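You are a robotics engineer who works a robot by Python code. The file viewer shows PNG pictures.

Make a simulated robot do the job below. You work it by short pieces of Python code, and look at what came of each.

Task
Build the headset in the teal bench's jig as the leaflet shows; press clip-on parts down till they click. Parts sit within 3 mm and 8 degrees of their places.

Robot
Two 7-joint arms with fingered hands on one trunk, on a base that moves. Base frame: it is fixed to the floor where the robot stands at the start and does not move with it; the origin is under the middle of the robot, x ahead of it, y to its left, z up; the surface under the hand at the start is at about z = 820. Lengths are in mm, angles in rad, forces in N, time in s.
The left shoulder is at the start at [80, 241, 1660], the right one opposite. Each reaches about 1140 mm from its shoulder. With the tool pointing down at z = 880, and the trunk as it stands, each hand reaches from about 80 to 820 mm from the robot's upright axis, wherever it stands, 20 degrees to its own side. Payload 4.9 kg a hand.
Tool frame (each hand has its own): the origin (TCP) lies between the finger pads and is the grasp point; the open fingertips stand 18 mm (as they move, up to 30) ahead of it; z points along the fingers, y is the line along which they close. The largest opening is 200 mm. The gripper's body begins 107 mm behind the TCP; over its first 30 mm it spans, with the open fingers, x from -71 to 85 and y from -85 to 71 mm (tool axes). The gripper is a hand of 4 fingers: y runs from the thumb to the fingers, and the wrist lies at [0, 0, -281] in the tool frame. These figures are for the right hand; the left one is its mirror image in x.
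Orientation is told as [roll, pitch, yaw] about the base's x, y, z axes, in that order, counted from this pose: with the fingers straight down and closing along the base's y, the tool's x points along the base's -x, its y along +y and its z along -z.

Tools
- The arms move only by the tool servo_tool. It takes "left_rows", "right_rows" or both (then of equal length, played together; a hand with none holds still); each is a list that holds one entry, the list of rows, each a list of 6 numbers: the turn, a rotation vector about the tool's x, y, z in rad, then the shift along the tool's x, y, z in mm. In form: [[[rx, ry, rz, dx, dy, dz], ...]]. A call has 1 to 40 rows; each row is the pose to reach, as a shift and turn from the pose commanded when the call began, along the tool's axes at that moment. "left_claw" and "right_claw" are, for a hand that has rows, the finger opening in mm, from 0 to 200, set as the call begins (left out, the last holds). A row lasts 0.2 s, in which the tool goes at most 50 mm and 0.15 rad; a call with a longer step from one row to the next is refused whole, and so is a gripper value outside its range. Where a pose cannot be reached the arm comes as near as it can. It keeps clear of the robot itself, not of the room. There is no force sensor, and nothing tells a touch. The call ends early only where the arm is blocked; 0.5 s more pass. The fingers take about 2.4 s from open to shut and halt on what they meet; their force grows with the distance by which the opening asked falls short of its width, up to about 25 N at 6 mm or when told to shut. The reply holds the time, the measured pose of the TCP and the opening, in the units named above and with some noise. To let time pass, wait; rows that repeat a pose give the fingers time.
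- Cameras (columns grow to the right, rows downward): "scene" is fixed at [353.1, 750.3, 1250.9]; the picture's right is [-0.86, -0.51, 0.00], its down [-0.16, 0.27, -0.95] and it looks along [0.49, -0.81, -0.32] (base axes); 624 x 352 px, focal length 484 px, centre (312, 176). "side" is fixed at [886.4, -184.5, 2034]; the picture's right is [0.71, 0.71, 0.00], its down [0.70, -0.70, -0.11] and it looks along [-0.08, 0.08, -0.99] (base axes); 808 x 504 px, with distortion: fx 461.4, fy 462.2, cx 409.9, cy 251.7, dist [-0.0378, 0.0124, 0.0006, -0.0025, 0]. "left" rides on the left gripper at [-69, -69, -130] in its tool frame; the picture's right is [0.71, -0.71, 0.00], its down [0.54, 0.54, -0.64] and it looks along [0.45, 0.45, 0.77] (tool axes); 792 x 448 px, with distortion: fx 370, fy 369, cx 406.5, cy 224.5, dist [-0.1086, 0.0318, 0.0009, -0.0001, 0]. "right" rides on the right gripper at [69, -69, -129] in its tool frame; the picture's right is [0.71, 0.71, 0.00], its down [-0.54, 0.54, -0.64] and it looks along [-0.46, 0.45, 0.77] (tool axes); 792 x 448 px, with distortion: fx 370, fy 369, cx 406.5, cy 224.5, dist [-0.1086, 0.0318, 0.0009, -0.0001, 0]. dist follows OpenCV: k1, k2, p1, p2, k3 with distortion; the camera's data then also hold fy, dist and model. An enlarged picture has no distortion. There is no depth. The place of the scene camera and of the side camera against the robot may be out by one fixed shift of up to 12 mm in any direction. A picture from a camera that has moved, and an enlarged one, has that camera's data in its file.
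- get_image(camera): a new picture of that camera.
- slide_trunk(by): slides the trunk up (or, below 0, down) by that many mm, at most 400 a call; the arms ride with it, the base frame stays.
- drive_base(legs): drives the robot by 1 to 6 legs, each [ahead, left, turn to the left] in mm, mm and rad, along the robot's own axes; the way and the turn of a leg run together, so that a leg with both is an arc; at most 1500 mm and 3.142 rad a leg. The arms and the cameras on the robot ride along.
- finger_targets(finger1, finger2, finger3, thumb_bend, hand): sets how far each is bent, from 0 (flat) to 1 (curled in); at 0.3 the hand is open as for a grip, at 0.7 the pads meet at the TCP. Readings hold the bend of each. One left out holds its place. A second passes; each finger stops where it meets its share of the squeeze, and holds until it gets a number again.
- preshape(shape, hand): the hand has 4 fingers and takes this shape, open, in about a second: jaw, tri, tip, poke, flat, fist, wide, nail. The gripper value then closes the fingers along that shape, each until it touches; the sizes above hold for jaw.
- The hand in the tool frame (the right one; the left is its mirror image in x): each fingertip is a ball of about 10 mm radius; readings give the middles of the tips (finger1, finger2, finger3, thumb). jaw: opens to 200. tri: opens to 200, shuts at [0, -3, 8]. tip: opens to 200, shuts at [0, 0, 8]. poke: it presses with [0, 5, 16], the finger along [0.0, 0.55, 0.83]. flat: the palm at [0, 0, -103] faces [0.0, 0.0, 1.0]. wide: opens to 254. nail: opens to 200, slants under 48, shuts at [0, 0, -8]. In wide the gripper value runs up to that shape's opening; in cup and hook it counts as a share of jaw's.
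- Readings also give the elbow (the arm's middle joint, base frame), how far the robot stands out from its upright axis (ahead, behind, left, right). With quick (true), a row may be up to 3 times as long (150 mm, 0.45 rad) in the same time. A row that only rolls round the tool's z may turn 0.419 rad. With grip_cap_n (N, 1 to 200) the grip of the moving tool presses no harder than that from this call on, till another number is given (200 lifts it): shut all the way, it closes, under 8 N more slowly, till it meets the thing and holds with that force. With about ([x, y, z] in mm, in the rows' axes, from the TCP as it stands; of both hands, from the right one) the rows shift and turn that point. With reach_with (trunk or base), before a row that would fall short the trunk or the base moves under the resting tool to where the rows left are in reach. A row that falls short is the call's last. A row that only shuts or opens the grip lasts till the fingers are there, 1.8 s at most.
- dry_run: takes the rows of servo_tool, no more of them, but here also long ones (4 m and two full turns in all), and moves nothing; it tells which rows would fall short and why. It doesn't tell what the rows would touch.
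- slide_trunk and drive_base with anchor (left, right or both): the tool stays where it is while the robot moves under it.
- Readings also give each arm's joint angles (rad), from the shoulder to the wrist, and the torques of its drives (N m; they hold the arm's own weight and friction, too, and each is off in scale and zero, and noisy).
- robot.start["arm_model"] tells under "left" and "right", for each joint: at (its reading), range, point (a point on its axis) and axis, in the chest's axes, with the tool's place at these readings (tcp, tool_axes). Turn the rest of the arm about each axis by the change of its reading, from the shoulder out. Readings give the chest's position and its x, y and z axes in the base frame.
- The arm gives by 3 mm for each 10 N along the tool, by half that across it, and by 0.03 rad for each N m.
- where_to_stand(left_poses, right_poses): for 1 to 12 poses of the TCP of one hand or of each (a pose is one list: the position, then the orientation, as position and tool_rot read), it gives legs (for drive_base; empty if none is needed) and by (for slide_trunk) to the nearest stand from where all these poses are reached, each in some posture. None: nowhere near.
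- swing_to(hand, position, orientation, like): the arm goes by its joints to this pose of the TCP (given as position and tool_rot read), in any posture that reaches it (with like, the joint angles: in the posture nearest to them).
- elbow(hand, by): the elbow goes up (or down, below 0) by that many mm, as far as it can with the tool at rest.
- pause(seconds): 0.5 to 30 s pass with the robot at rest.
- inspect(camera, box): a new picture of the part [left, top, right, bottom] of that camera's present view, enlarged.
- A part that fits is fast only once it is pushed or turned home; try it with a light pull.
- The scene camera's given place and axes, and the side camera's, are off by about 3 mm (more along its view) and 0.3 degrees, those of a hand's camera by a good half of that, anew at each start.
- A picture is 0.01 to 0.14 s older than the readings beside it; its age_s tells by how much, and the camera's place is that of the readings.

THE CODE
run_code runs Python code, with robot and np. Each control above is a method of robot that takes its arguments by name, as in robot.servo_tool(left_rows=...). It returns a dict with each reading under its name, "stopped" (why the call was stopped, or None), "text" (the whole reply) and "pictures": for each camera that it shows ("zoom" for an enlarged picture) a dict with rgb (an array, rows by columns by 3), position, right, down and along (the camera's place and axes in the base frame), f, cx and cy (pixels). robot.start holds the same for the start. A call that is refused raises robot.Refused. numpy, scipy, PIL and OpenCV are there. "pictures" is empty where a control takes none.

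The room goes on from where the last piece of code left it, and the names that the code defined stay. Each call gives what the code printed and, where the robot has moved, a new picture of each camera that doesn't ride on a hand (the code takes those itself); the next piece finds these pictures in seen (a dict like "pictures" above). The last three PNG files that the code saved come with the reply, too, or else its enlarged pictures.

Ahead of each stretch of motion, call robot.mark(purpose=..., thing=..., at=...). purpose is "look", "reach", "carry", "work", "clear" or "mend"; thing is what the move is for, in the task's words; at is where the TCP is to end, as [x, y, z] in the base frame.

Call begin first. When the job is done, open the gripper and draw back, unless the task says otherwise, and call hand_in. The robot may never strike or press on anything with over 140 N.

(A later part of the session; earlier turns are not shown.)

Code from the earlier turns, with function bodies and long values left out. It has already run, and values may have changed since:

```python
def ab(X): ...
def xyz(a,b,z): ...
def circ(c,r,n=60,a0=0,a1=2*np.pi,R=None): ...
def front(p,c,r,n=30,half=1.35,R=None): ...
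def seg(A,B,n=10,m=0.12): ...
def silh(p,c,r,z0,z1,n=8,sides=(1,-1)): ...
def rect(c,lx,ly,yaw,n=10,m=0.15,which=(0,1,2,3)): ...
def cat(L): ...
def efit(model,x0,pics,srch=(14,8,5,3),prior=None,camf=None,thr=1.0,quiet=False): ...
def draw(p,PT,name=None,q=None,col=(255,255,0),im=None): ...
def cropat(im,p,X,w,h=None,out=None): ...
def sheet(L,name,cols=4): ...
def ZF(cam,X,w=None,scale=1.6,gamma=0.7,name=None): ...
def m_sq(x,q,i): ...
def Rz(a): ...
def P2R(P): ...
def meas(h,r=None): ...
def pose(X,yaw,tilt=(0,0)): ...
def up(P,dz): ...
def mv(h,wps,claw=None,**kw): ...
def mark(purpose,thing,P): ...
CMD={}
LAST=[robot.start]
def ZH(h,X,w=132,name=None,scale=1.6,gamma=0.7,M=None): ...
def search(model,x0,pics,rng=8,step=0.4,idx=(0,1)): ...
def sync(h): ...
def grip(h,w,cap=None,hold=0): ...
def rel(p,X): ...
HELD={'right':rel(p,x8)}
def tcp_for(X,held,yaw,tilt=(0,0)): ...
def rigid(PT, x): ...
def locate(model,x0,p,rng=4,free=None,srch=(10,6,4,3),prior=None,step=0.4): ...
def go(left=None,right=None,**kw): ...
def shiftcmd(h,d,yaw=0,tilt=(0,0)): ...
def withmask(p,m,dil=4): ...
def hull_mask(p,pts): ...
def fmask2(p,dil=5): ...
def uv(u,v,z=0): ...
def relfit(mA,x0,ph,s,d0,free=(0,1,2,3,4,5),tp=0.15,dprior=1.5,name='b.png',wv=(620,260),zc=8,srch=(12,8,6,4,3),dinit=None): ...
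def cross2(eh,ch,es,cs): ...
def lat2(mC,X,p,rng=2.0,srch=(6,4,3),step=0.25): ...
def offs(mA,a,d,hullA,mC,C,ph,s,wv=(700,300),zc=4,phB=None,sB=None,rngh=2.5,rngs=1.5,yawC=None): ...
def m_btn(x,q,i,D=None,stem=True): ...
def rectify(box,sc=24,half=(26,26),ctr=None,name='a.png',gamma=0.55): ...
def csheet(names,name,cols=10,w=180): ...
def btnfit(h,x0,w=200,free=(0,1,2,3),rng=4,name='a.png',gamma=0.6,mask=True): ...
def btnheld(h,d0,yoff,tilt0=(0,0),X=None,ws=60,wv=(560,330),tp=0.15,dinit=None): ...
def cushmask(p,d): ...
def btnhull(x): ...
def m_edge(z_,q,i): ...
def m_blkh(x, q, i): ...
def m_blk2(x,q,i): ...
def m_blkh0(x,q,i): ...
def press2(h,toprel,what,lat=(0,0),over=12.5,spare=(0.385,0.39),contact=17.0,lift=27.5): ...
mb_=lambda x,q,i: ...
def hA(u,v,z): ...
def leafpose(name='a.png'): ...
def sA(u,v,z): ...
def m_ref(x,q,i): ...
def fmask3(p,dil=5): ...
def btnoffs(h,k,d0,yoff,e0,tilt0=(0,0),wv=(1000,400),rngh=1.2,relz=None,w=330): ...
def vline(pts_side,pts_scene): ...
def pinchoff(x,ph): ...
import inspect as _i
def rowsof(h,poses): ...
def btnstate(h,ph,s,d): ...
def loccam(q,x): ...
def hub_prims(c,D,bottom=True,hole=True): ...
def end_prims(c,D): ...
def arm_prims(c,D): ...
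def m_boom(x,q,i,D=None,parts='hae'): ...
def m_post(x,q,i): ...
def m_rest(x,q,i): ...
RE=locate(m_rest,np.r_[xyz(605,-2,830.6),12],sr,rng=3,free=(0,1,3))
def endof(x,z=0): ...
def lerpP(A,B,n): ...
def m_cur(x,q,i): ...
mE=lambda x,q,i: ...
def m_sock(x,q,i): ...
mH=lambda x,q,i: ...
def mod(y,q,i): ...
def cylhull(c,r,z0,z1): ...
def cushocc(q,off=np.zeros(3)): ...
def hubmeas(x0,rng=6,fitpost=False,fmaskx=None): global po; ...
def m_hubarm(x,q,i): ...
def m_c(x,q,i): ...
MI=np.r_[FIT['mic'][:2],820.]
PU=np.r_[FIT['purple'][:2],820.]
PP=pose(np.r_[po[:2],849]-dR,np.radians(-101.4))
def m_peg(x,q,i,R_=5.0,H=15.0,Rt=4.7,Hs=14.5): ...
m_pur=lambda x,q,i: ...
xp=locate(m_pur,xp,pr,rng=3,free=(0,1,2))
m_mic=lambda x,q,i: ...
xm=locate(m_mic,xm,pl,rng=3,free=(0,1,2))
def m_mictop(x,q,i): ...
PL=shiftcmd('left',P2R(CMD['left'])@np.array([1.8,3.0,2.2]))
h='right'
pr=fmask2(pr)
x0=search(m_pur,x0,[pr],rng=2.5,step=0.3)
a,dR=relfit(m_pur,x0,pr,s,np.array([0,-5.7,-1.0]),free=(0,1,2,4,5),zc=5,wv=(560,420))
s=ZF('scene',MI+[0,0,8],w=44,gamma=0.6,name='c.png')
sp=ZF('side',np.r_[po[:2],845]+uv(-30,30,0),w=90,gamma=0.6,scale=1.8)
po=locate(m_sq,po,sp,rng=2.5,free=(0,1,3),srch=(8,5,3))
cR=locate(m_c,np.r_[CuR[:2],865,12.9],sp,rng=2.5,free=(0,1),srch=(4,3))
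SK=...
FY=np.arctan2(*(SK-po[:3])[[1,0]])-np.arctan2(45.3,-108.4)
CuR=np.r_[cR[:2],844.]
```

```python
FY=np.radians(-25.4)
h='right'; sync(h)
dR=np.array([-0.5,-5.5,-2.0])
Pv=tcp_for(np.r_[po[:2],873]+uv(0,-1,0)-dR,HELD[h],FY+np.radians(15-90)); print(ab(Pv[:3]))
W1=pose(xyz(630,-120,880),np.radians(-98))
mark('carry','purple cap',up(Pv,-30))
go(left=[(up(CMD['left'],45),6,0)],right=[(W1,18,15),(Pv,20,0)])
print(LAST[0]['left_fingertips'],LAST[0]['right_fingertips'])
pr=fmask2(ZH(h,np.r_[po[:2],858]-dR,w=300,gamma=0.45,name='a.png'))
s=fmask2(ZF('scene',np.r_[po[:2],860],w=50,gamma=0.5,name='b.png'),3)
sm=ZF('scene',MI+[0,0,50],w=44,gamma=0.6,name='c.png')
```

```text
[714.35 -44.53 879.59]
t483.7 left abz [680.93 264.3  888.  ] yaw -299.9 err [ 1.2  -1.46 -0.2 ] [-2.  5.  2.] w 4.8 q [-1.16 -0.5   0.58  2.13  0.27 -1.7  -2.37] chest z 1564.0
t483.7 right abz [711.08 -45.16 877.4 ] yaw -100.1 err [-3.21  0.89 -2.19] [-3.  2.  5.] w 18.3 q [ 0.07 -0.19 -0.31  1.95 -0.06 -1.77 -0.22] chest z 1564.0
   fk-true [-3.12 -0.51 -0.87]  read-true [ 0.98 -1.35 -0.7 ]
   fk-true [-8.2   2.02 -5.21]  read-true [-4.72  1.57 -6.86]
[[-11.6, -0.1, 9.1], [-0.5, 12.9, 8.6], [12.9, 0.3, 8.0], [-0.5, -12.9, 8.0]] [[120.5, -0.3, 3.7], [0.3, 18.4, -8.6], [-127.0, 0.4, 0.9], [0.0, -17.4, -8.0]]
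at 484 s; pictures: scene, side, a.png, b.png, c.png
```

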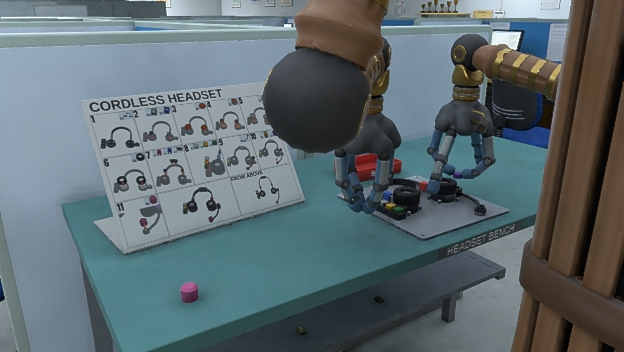

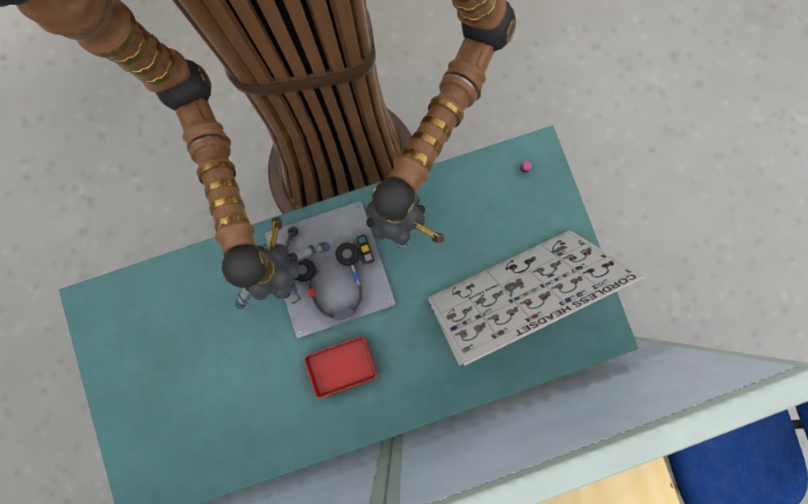

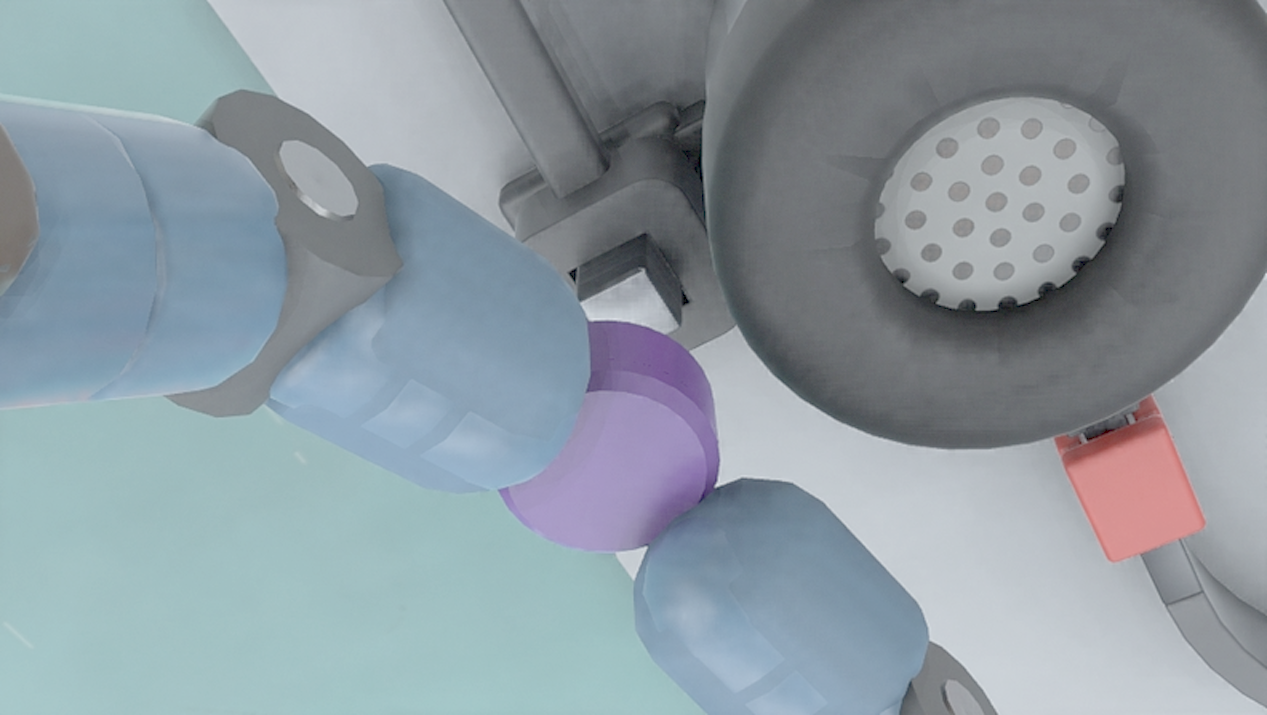

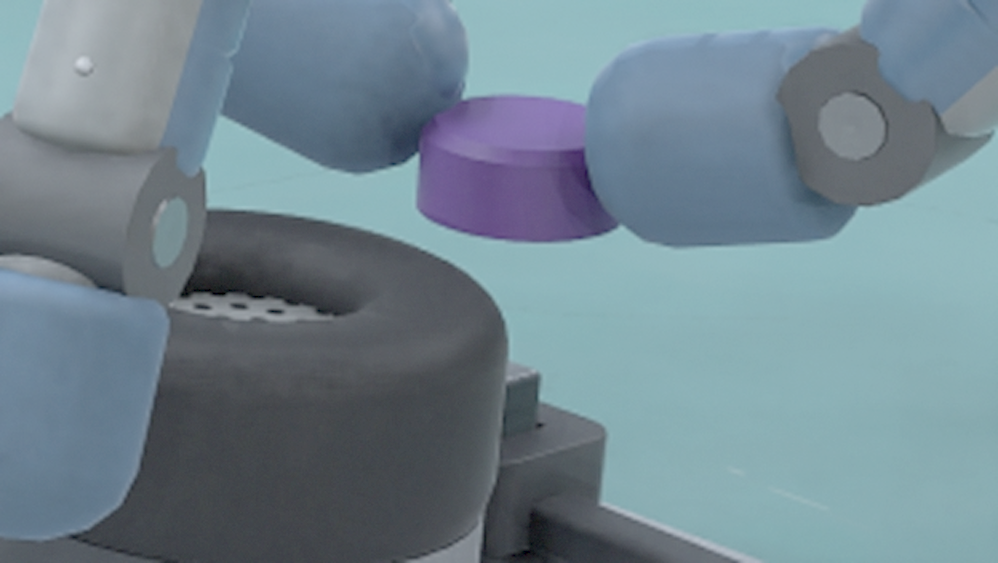

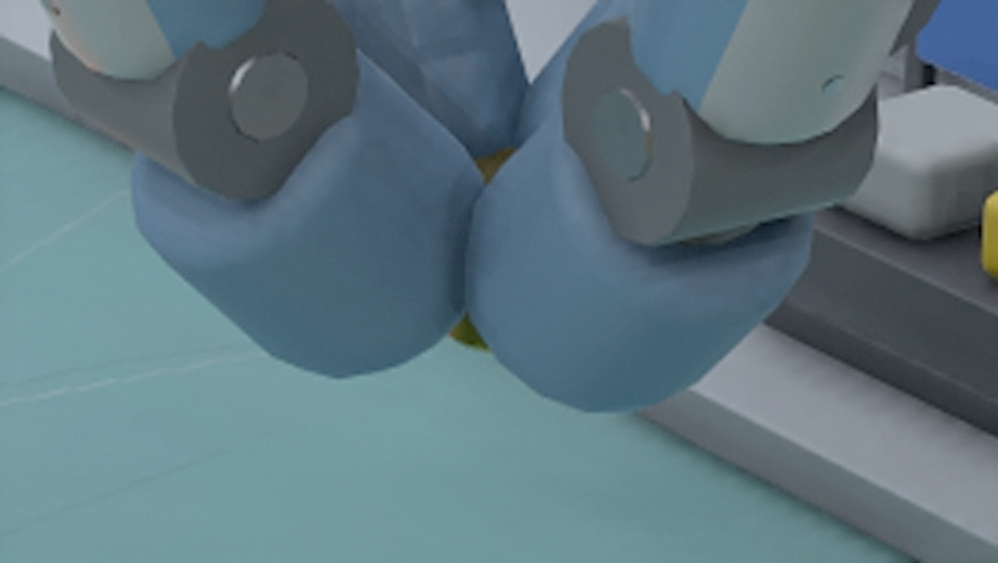

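```python
HT=-7.0
def m_postref(x,q,i):
    g=4.5; hs=12; f=6.5; L=[rect(np.zeros(3),9,9,0,8)]
    if i==1:
        L=[seg((-g,-g,0),(-g,0,0),5,0.1),seg((-g,-g,0),(g,-g,0),5,0.2),seg((-g,-g,-0.8),(-g,-g,HT+0.8),6,0.02),seg((-hs,-f,HT),(-hs,f,HT),10,0.02),seg((-f,-hs,HT),(2,-hs,HT),8,0.02)]
        c=loccam(q,np.r_[x[:4],0,0]); v=c['position'][:2]/np.linalg.norm(c['position'][:2]); w=np.array([-v[1],v[0]]); w=w*np.sign(-w[0])
        pc=np.sign(w)*f+w*5.5; L+=[seg(np.r_[pc,HT-0.8],np.r_[pc,HT-7],7,0.02),silh(c,np.array([0,44,0]),30.1,2,12,8)]
    else:
        L+=[seg((-hs,-f,HT),(-hs,f,HT),10,0.02),seg((-f,hs,HT),(-2,hs,HT),4,0.02),seg((-g,g,-0.8),(-g,g,HT+0.8),5,0.02),seg((-g,-g,-0.8),(-g,-g,HT+0.8),5,0.02),seg((g,g,-0.8),(g,g,HT+0.8),5,0.02),
            seg((-16,-3.75,HT-6.3),(-36,-3.0,HT-6.3),8,0.02)][:5]
    return rigid(cat(L),np.r_[x[:4],0,0])
def purhull(x): return cylhull(x[:3],12.2,x[2],x[2]+11)
def purmeas(e0,rngh=2.0,cush=None):
    global dR
    M=meas(h); x0=np.r_[M[:3]+P2R(M)@HELD[h],0,TILT[0],TILT[1]]
    ph=fmask2(ZH(h,x0[:3]+uv(0,12,-4),w=300,gamma=0.45)); s=fmask2(ZF('scene',np.r_[po[:2],(x0[2]+845)/2],w=46,gamma=0.5),3)
    x0=search(m_pur,x0,[ph],rng=2.0,step=0.3)
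    a,d=relfit(m_pur,x0,ph,withmask(s,cushocc(s),2),dR,free=(0,1,2,4,5),zc=5,wv=(520,400),tp=0.05)
    aS=np.r_[a[:3]+d,a[3:]]
    qh=withmask(ph,hull_mask(ph,purhull(a)),3); qs=withmask(s,hull_mask(s,purhull(aS)),2)
    Cs=lat2(m_postref,np.r_[po[:3],FY],qs,rng=1.0,step=0.2,srch=(5,3))
    C0=np.r_[a[:3]-uv(*e0),FY]
    mref=lambda x,q,i: cat([m_postref(x,q,0),rigid(front(loccam(q,np.r_[x[:4],0,0]),np.array([0,44,CZ]),CRr,24,1.3),np.r_[x[:4],0,0])])
    Ch=lat2(mref,C0,qh,rng=rngh,step=0.2,srch=(8,5,3))
    e,gap=cross2(a[:3]-Ch[:3],a[:3]-ph['position'],aS[:3]-Cs[:3],aS[:3]-s['position'])
    U=Rz(FY).T; print('cap bottom - post top uvz',U@e,'gap %.2f'%gap,'| hand',U@(a[:3]-Ch[:3]),'scene',U@(aS[:3]-Cs[:3]))
    i1=draw(ph,mref(Ch,ph,0),col=(0,255,0),im=draw(ph,m_pur(a,ph,0))); i2=draw(s,m_postref(Cs,s,1),col=(0,255,0),im=draw(s,m_pur(aS,s,1)))
    sheet([cropat(i1,ph,Ch[:3]+uv(0,16,8),900,680,950),cropat(i2,s,(Cs[:3]+aS[:3])/2,560,423,950)],'a.png',2)
    HELD[h]=rel(ph,a[:3]); TILT[:]=a[4:6]
    return a,e,ph,Ch
TILT=a[4:6].copy(); CZ=15.0; CRr=12.9
a,e,ph,Ch=purmeas((-2.5,-1.5,21),rngh=3.5)
```

```text
fit n=91 med=0.35 px inl=0.93
rel [ 1.03 -2.06  4.42] yaw-FY 25.4 tilt about u,v [-1.58  0.44] d [ 0.45 -3.87 -2.16]
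  fit n=38 med=0.89 px inl=0.68
  fit n=60 med=0.81 px inl=0.63
cap bottom - post top uvz [-1.51 -1.91 19.83] gap 0.59 | hand [-2.51 -1.59 21.03] scene [-3.07  0.5  20.86]
at 484 s; pictures: b.png, a.png
```

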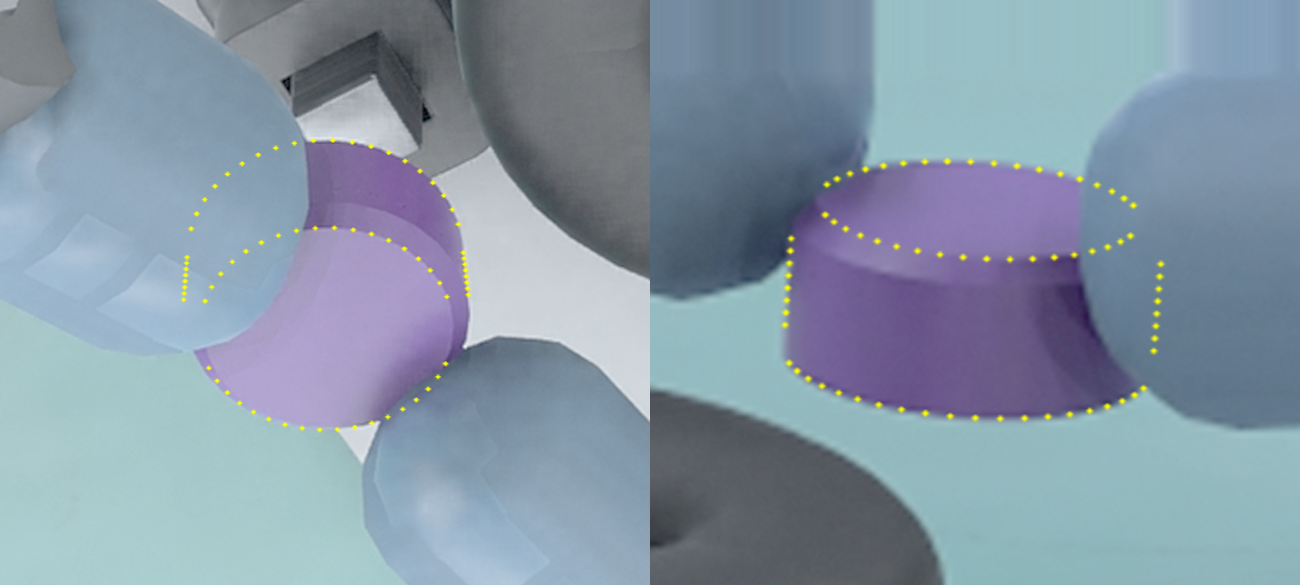

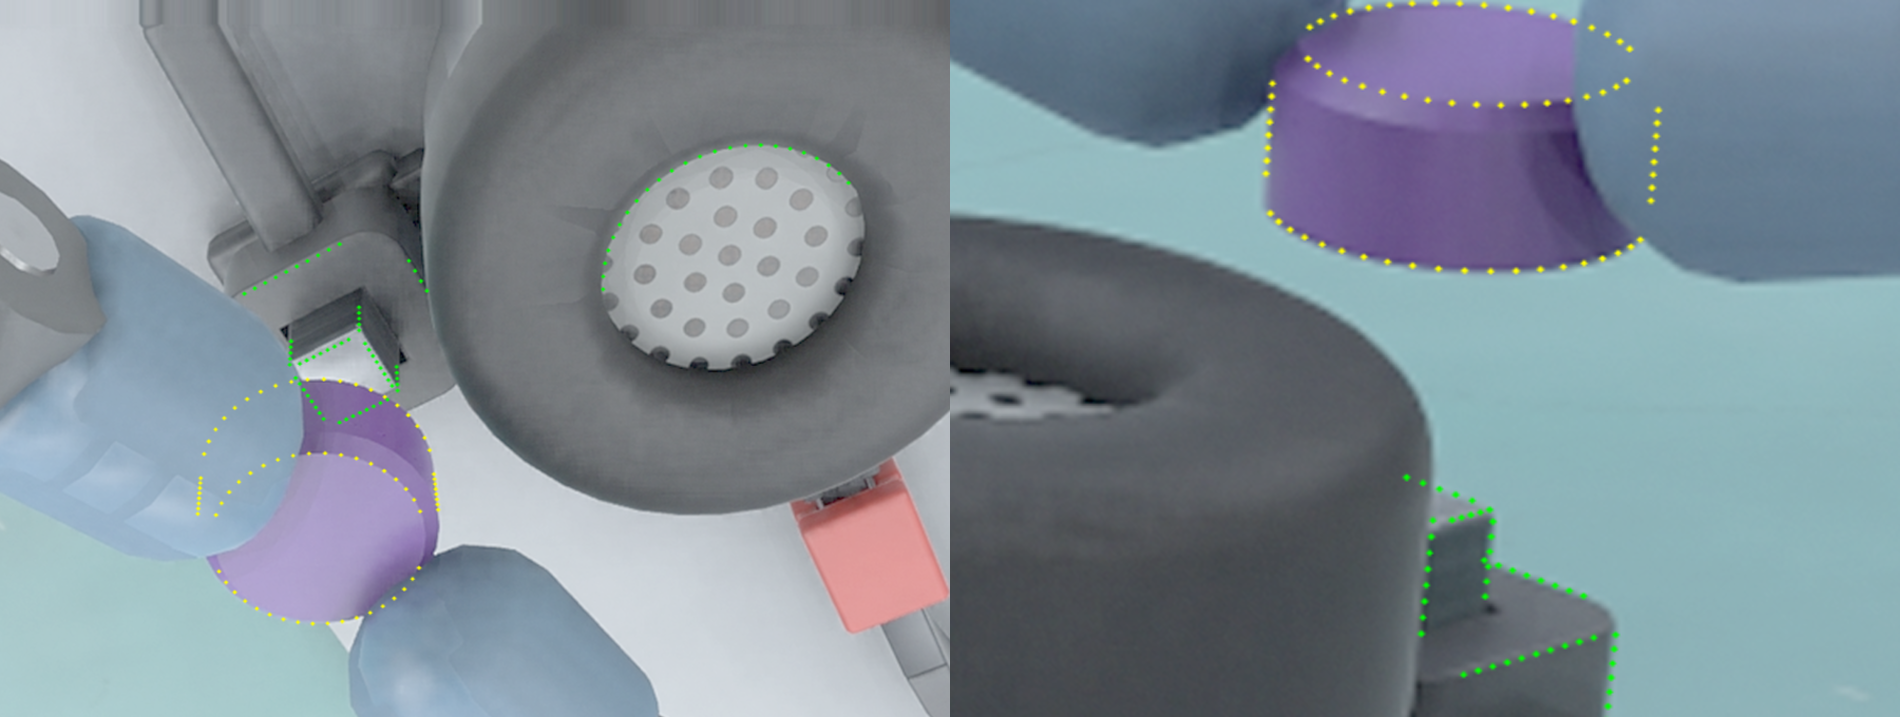

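```python
qh=withmask(ph,hull_mask(ph,purhull(a)),3)
def m_postonly(x,q,i):
    g=4.5; return rigid(cat([seg((-g,-g,0),(-g,g,0),10,0.1),seg((-g,g,0),(g,g,0),10,0.1),seg((-g,-g,-0.8),(-g,-g,HT+0.8),5,0.02),seg((g,g,-0.8),(g,g,HT+0.8),5,0.02),seg((-12,-6.5,HT),(-12,6.5,HT),10,0.02)]),np.r_[x[:4],0,0])
C1=lat2(m_postonly,Ch,qh,rng=0.8,step=0.1,srch=(5,3)); print(Rz(FY).T@(C1[:3]-Ch[:3]))
def mc(y,q,i): return rigid(front(loccam(q,np.r_[C1[:4],0,0]),np.array([y[0],44+y[1],15.]),y[2],24,1.4),np.r_[C1[:4],0,0])
y=efit(mc,np.array([0,0,12.9]),[qh],srch=(8,5,3)); print(y)
draw(ph,cat([m_postonly(C1,ph,0),mc(y,ph,0)]),name='a.png',col=(0,255,0))
```

```text
fit n=39 med=0.62 px inl=0.69
[-0.28  0.36 -0.35]
  fit n=24 med=0.16 px inl=1.00
[ 0.67 -0.4  13.08]
at 484 s; pictures: a.png
```

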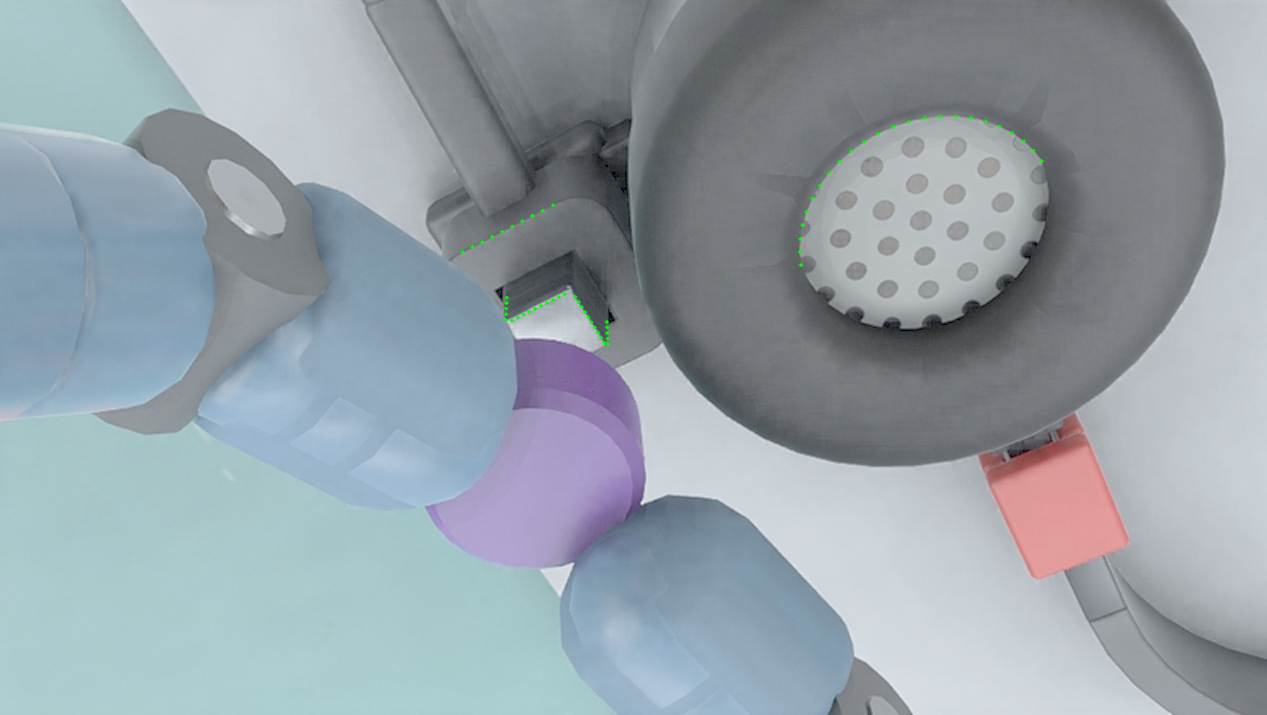

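```python
CC=np.array([0.67,43.6,15.]); CRr=13.08
src=_i.getsource(purmeas).replace("np.array([0,44,CZ])","CC").replace("m_postref(x,q,0),rigid","m_postonly(x,q,0),rigid")
exec(src,globals())
a,e,ph,Ch=purmeas((-1.2,-2.1,19.8),rngh=1.5)
eu=Rz(FY).T@e
mv(h,[(shiftcmd(h,uv(-eu[0],-0.7-eu[1],4.5-eu[2])),6,0)])
print(LAST[0]['right_fingertips'])
a,e,ph,Ch=purmeas((0,-0.7,4.5),rngh=2.5)
```

```text
fit n=92 med=0.39 px inl=0.92
rel [ 1.03 -2.06  4.42] yaw-FY 25.4 tilt about u,v [-1.57  0.42] d [ 0.45 -3.87 -2.16]
  fit n=37 med=1.11 px inl=0.62
  fit n=60 med=1.02 px inl=0.62
cap bottom - post top uvz [-1.41 -1.86 19.9 ] gap 0.32 | hand [-1.4  -2.03 19.62] scene [-3.08  0.46 20.88]
t484.6 right abz [712.07 -44.   863.7 ] yaw -100.1 err [-3.58  1.05 -0.49] [-3.  2.  5.] w 17.8 q [ 0.07 -0.19 -0.31  1.92 -0.06 -1.74 -0.22] chest z 1564.0
   fk-true [-7.99  2.3  -3.43]  read-true [-5.13  1.54 -5.16]
[[120.5, -0.3, 3.7], [1.8, 18.6, -8.0], [-127.0, 0.4, 0.9], [-0.4, -17.0, -7.8]]
  fit n=74 med=0.41 px inl=0.93
rel [ 1.81 -2.11  4.64] yaw-FY 25.4 tilt about u,v [-1.56  2.4 ] d [-0.37 -4.79 -2.14]
  fit n=40 med=0.82 px inl=0.82
  fit n=30 med=0.49 px inl=0.90
cap bottom - post top uvz [-1.38 -0.6   6.31] gap 0.13 | hand [-0.36 -1.29  4.48] scene [-2.67  1.11  7.06]
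at 485 s; pictures: scene, side, b.png, a.png
```

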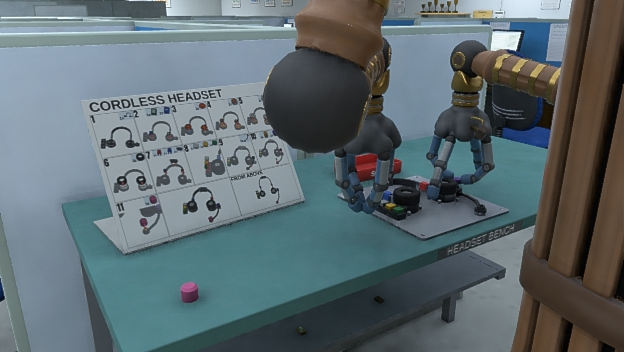

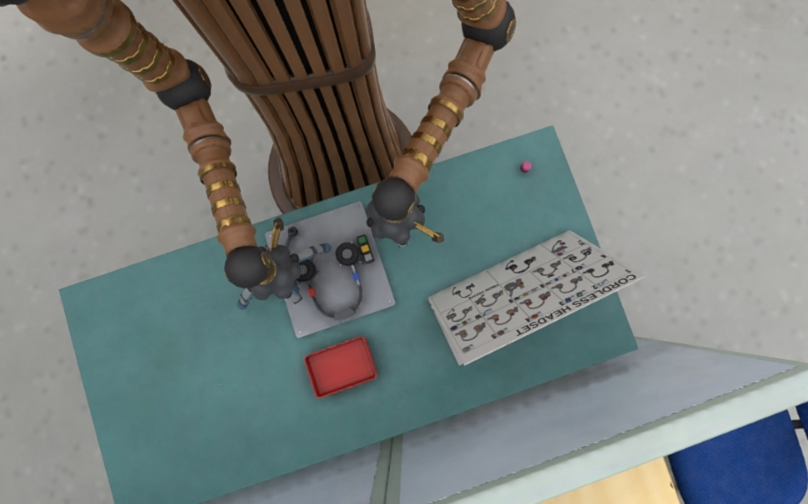

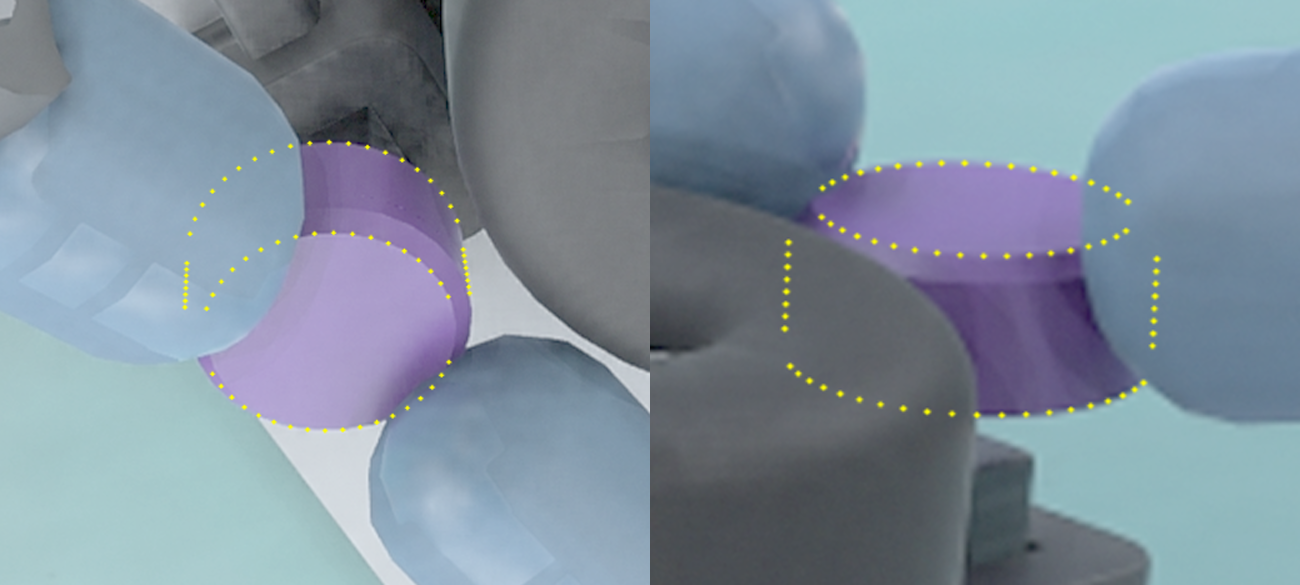

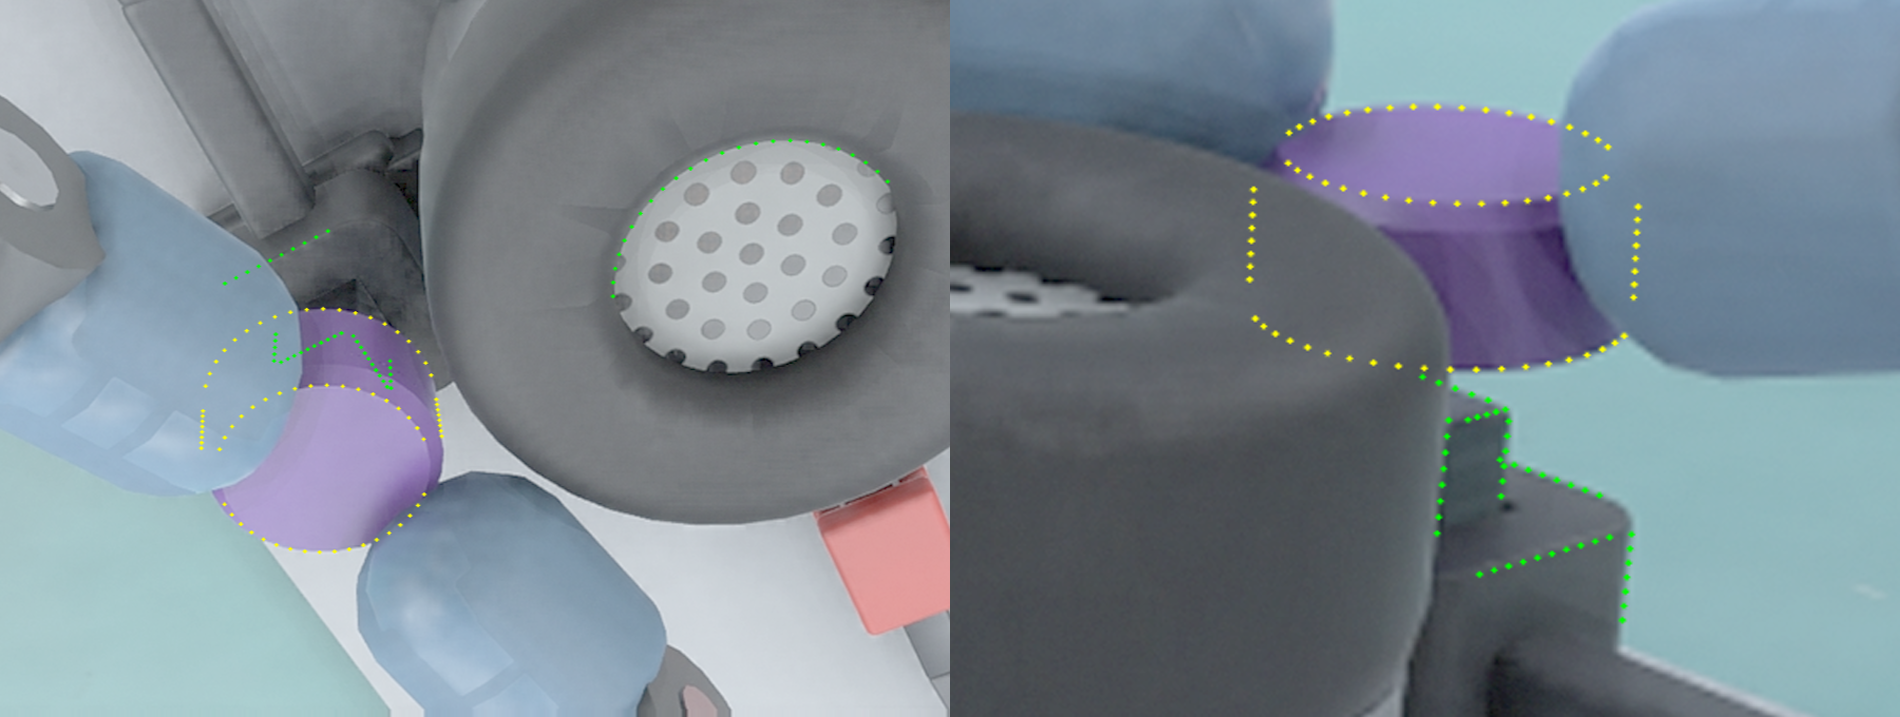

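```python
a,e,ph,Ch=purmeas((-1.4,-0.6,6.3),rngh=1.0)
eu=Rz(FY).T@e
mv(h,[(shiftcmd(h,uv(-eu[0],-eu[1],2.0-eu[2])),4,0)])
print(LAST[0]['right_fingertips'])
a,e,ph,Ch=purmeas((0,0,2.0),rngh=2.0)
eu=Rz(FY).T@e
a,e,ph,Ch=purmeas(eu,rngh=0.8)
```

```text
fit n=74 med=0.43 px inl=0.93
rel [ 1.81 -2.12  4.66] yaw-FY 25.4 tilt about u,v [-1.56  2.34] d [-0.33 -4.75 -2.1 ]
  fit n=44 med=0.64 px inl=0.75
  fit n=30 med=0.17 px inl=1.00
cap bottom - post top uvz [-0.84 -1.38  5.87] gap 0.39 | hand [-1.43 -1.22  6.54] scene [-2.67  1.2   7.  ]
t485.5 right abz [713.91 -41.64 859.4 ] yaw -100.1 err [-2.24  1.47 -0.91] [-3.  1.  5.] w 18.0 q [ 0.07 -0.19 -0.31  1.9  -0.06 -1.72 -0.21] chest z 1564.0
   fk-true [-7.35  1.9  -4.25]  read-true [-4.11  2.51 -5.58]
[[120.5, -0.3, 3.7], [-0.2, 19.2, -7.3], [-127.0, 0.4, 0.9], [-0.2, -17.6, -7.9]]
  fit n=60 med=0.58 px inl=0.77
rel [ 1.42 -2.17  4.66] yaw-FY 25.4 tilt about u,v [-1.7   1.76] d [-0.39 -5.01 -2.09]
  fit n=19 med=0.54 px inl=0.79
  fit n=27 med=0.17 px inl=0.96
cap bottom - post top uvz [1.2  0.32 1.49] gap 0.39 | hand [0.58 0.51 2.21] scene [-0.67  2.93  2.65]
  fit n=59 med=0.53 px inl=0.85
rel [ 1.41 -2.24  4.62] yaw-FY 25.4 tilt about u,v [-1.91  1.98] d [-0.4  -5.06 -2.12]
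  fit n=17 med=0.26 px inl=0.94
  fit n=27 med=0.39 px inl=0.89
cap bottom - post top uvz [0.95 0.63 1.64] gap 0.26 | hand [1.02 0.46 1.31] scene [-0.71  2.89  2.63]
at 485 s; pictures: scene, side, b.png, a.png
```

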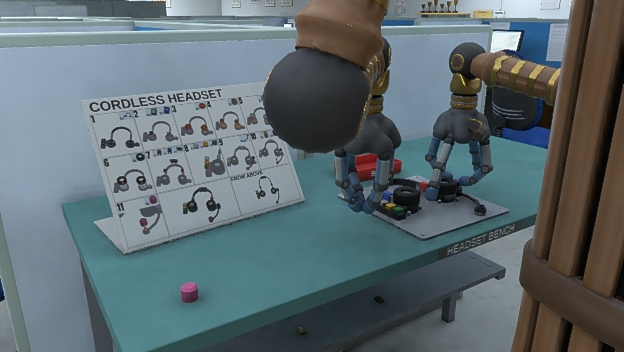

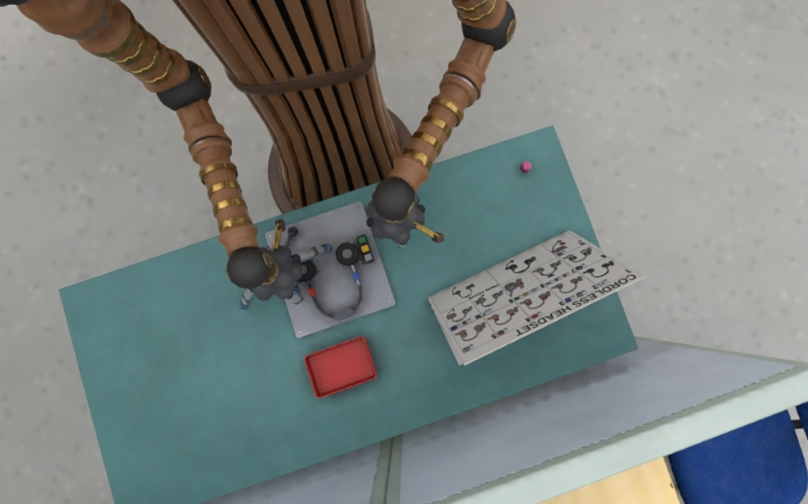

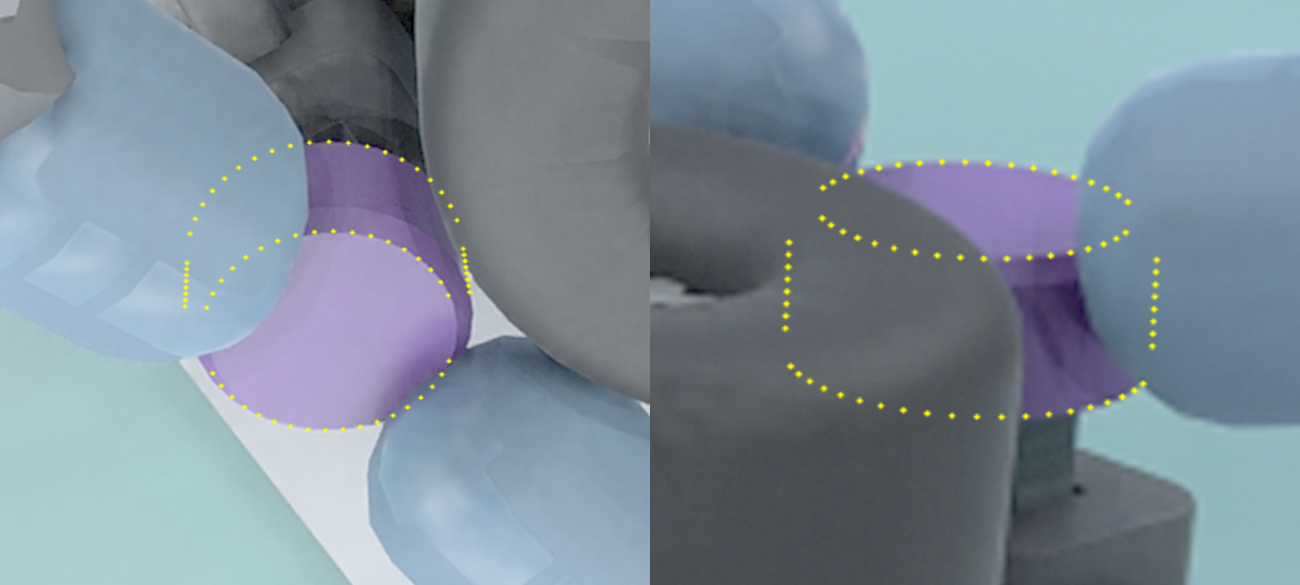

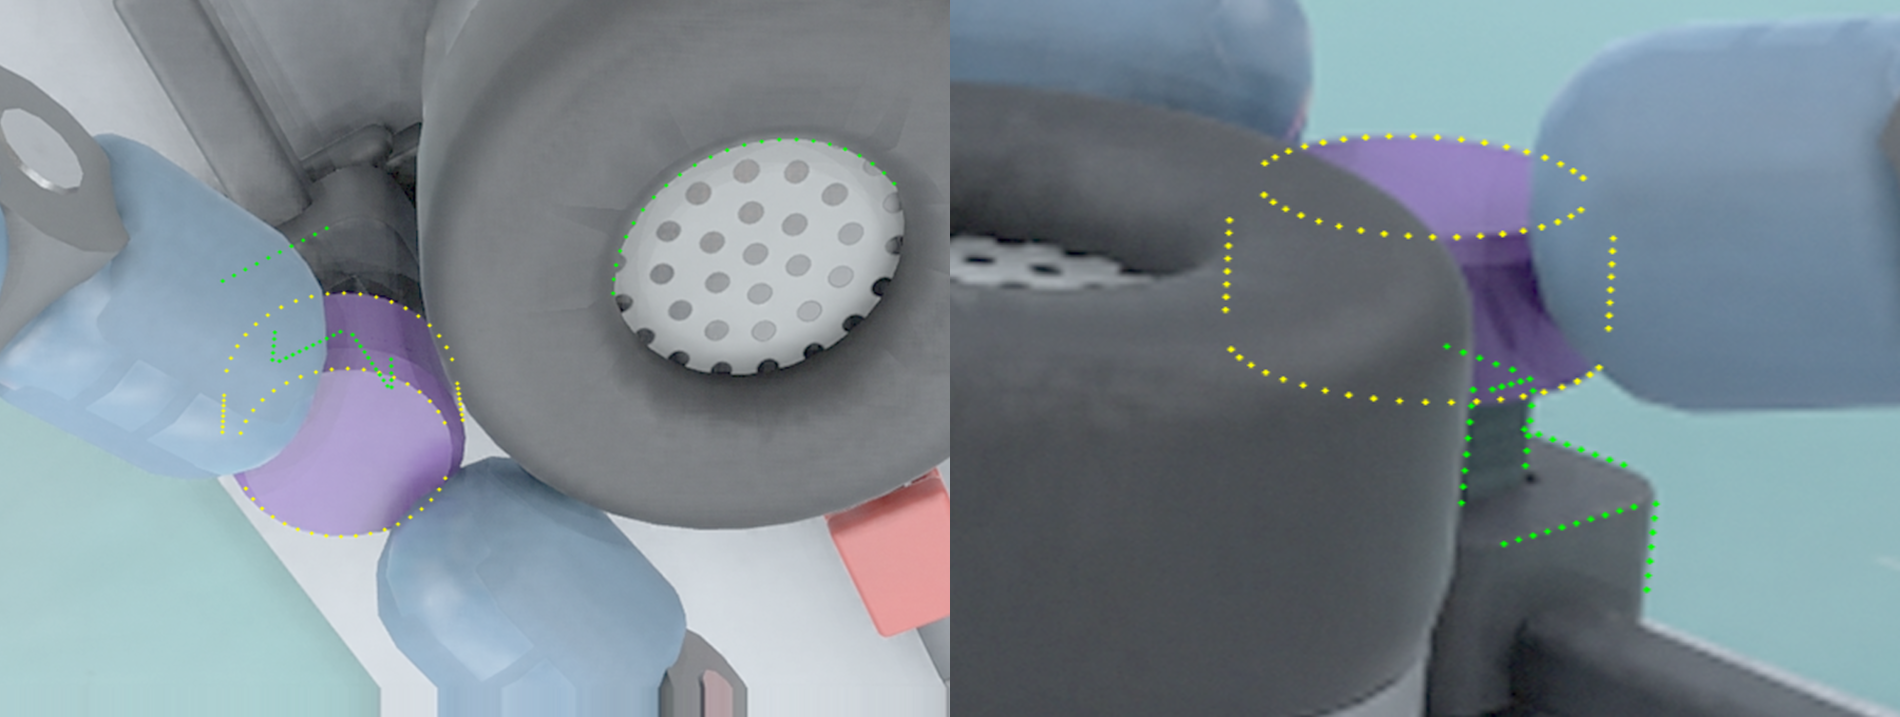

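```python
mv(h,[(shiftcmd(h,uv(-1.1,-0.7,-0.4)),2,0)])
a,e,ph,Ch=purmeas((0.2,0.1,1.2),rngh=1.5)
eu=Rz(FY).T@e
a,e,ph,Ch=purmeas(eu,rngh=0.6)
```

```text
t485.9 right abz [713.15 -42.13 859.8 ] yaw -100.1 err [-1.84  1.53 -0.11] [-3.  1.  5.] w 18.0 q [ 0.07 -0.19 -0.31  1.91 -0.06 -1.72 -0.21] chest z 1564.0
   fk-true [-7.53  2.67 -4.1 ]  read-true [-3.78  2.74 -4.78]
  fit n=63 med=0.45 px inl=0.92
rel [ 1.47 -2.17  4.66] yaw-FY 25.4 tilt about u,v [-1.6   1.98] d [-0.88 -4.94 -3.04]
  fit n=17 med=0.36 px inl=0.94
  fit n=28 med=0.25 px inl=1.00
cap bottom - post top uvz [ 0.58 -0.33  0.42] gap 0.83 | hand [-0.21 -0.27  1.06] scene [-1.58  2.98  1.9 ]
  fit n=63 med=0.45 px inl=0.92
rel [ 1.48 -2.18  4.64] yaw-FY 25.4 tilt about u,v [-1.57  2.01] d [-0.9  -4.94 -3.04]
  fit n=17 med=0.38 px inl=0.94
  fit n=28 med=0.39 px inl=0.96
cap bottom - post top uvz [0.32 0.01 0.62] gap 0.68 | hand [ 0.26 -0.3   0.18] scene [-1.63  2.95  1.94]
at 486 s; pictures: scene, side, b.png, a.png
```

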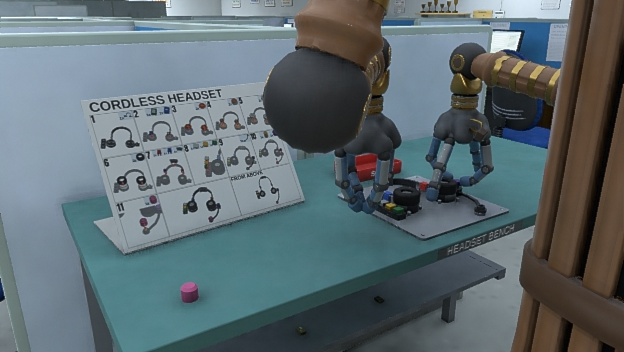

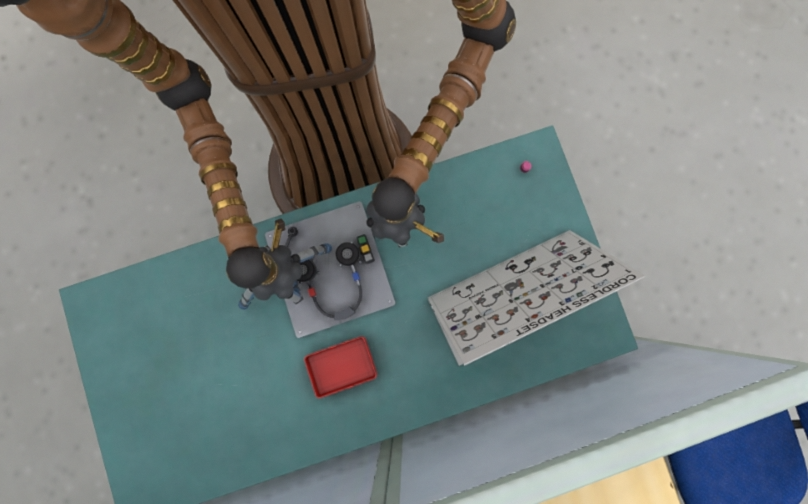

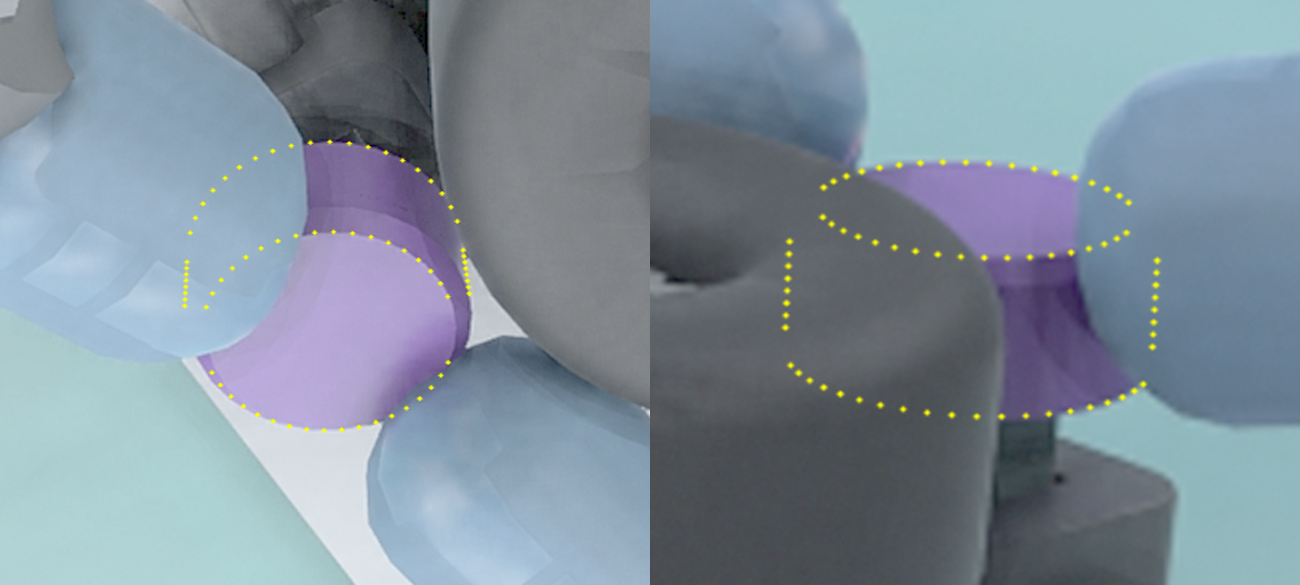

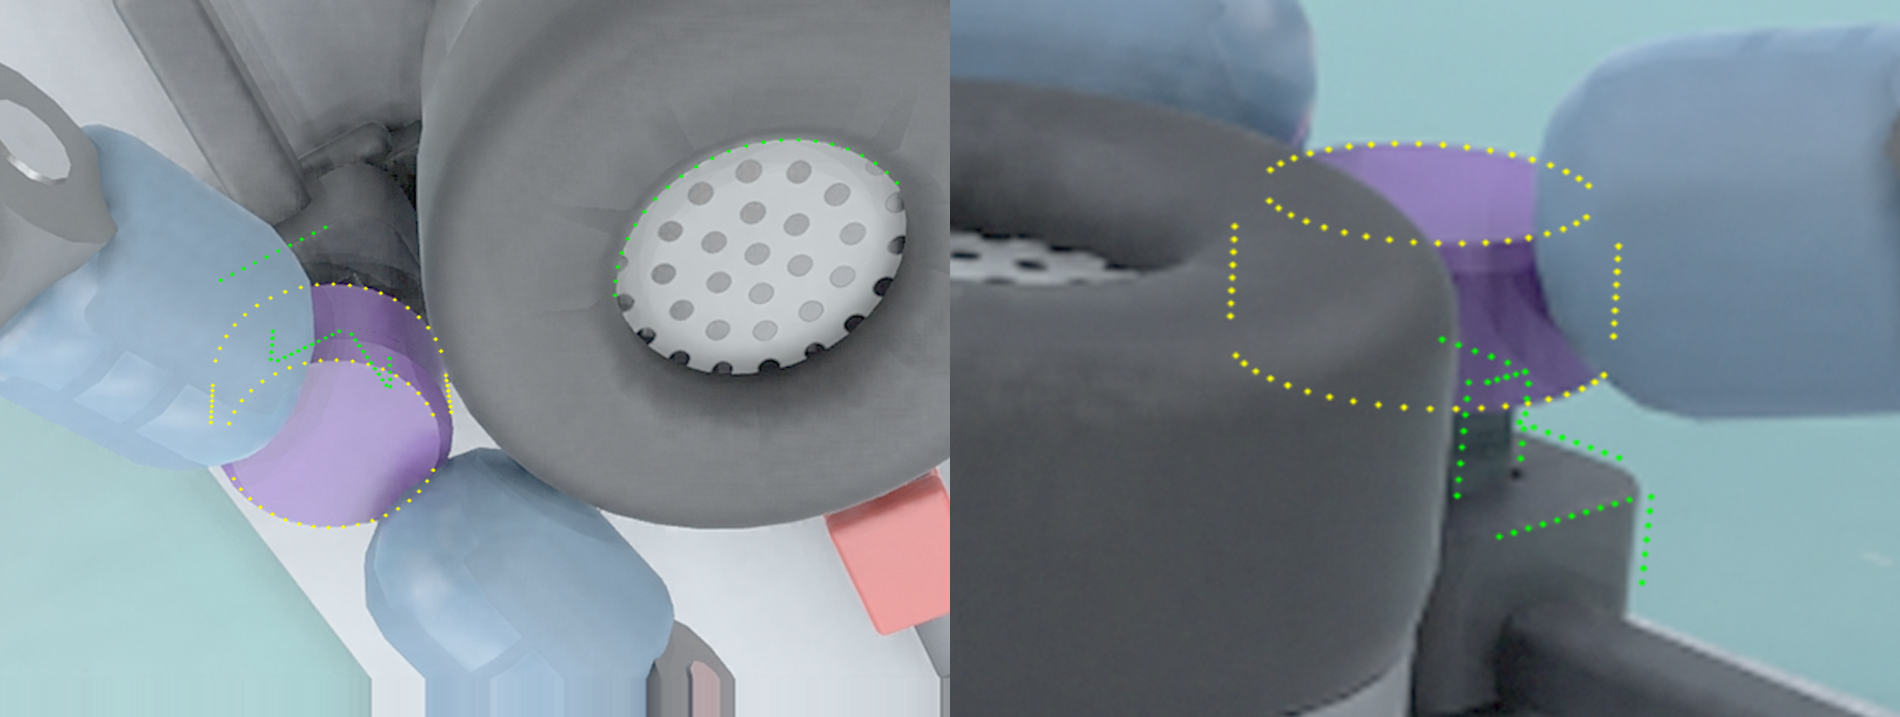

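```python
s=fmask2(ZF('scene',np.r_[po[:2],848],w=46,gamma=0.5),3)
Cs=lat2(m_postref,np.r_[po[:3],FY],s,rng=2.4,step=0.2,srch=(4,3)); print(Rz(FY).T@(Cs[:3]-po[:3]))
po_=po.copy(); po[:3]=Cs[:3]
a,e,ph,Ch=purmeas((0.2,-0.2,0.7),rngh=0.6)
```

```text
fit n=29 med=0.64 px inl=0.83
[-1.04 -1.9   0.56]
  fit n=65 med=0.45 px inl=0.89
rel [ 1.48 -2.19  4.64] yaw-FY 25.4 tilt about u,v [-1.58  2.  ] d [-0.91 -4.92 -3.03]
  fit n=13 med=0.17 px inl=0.92
  fit n=28 med=0.34 px inl=1.00
cap bottom - post top uvz [ 1.46 -0.3  -0.41] gap 1.69 | hand [ 0.03 -0.28  0.61] scene [-1.04  4.1   1.57]
at 486 s; pictures: b.png, a.png
```

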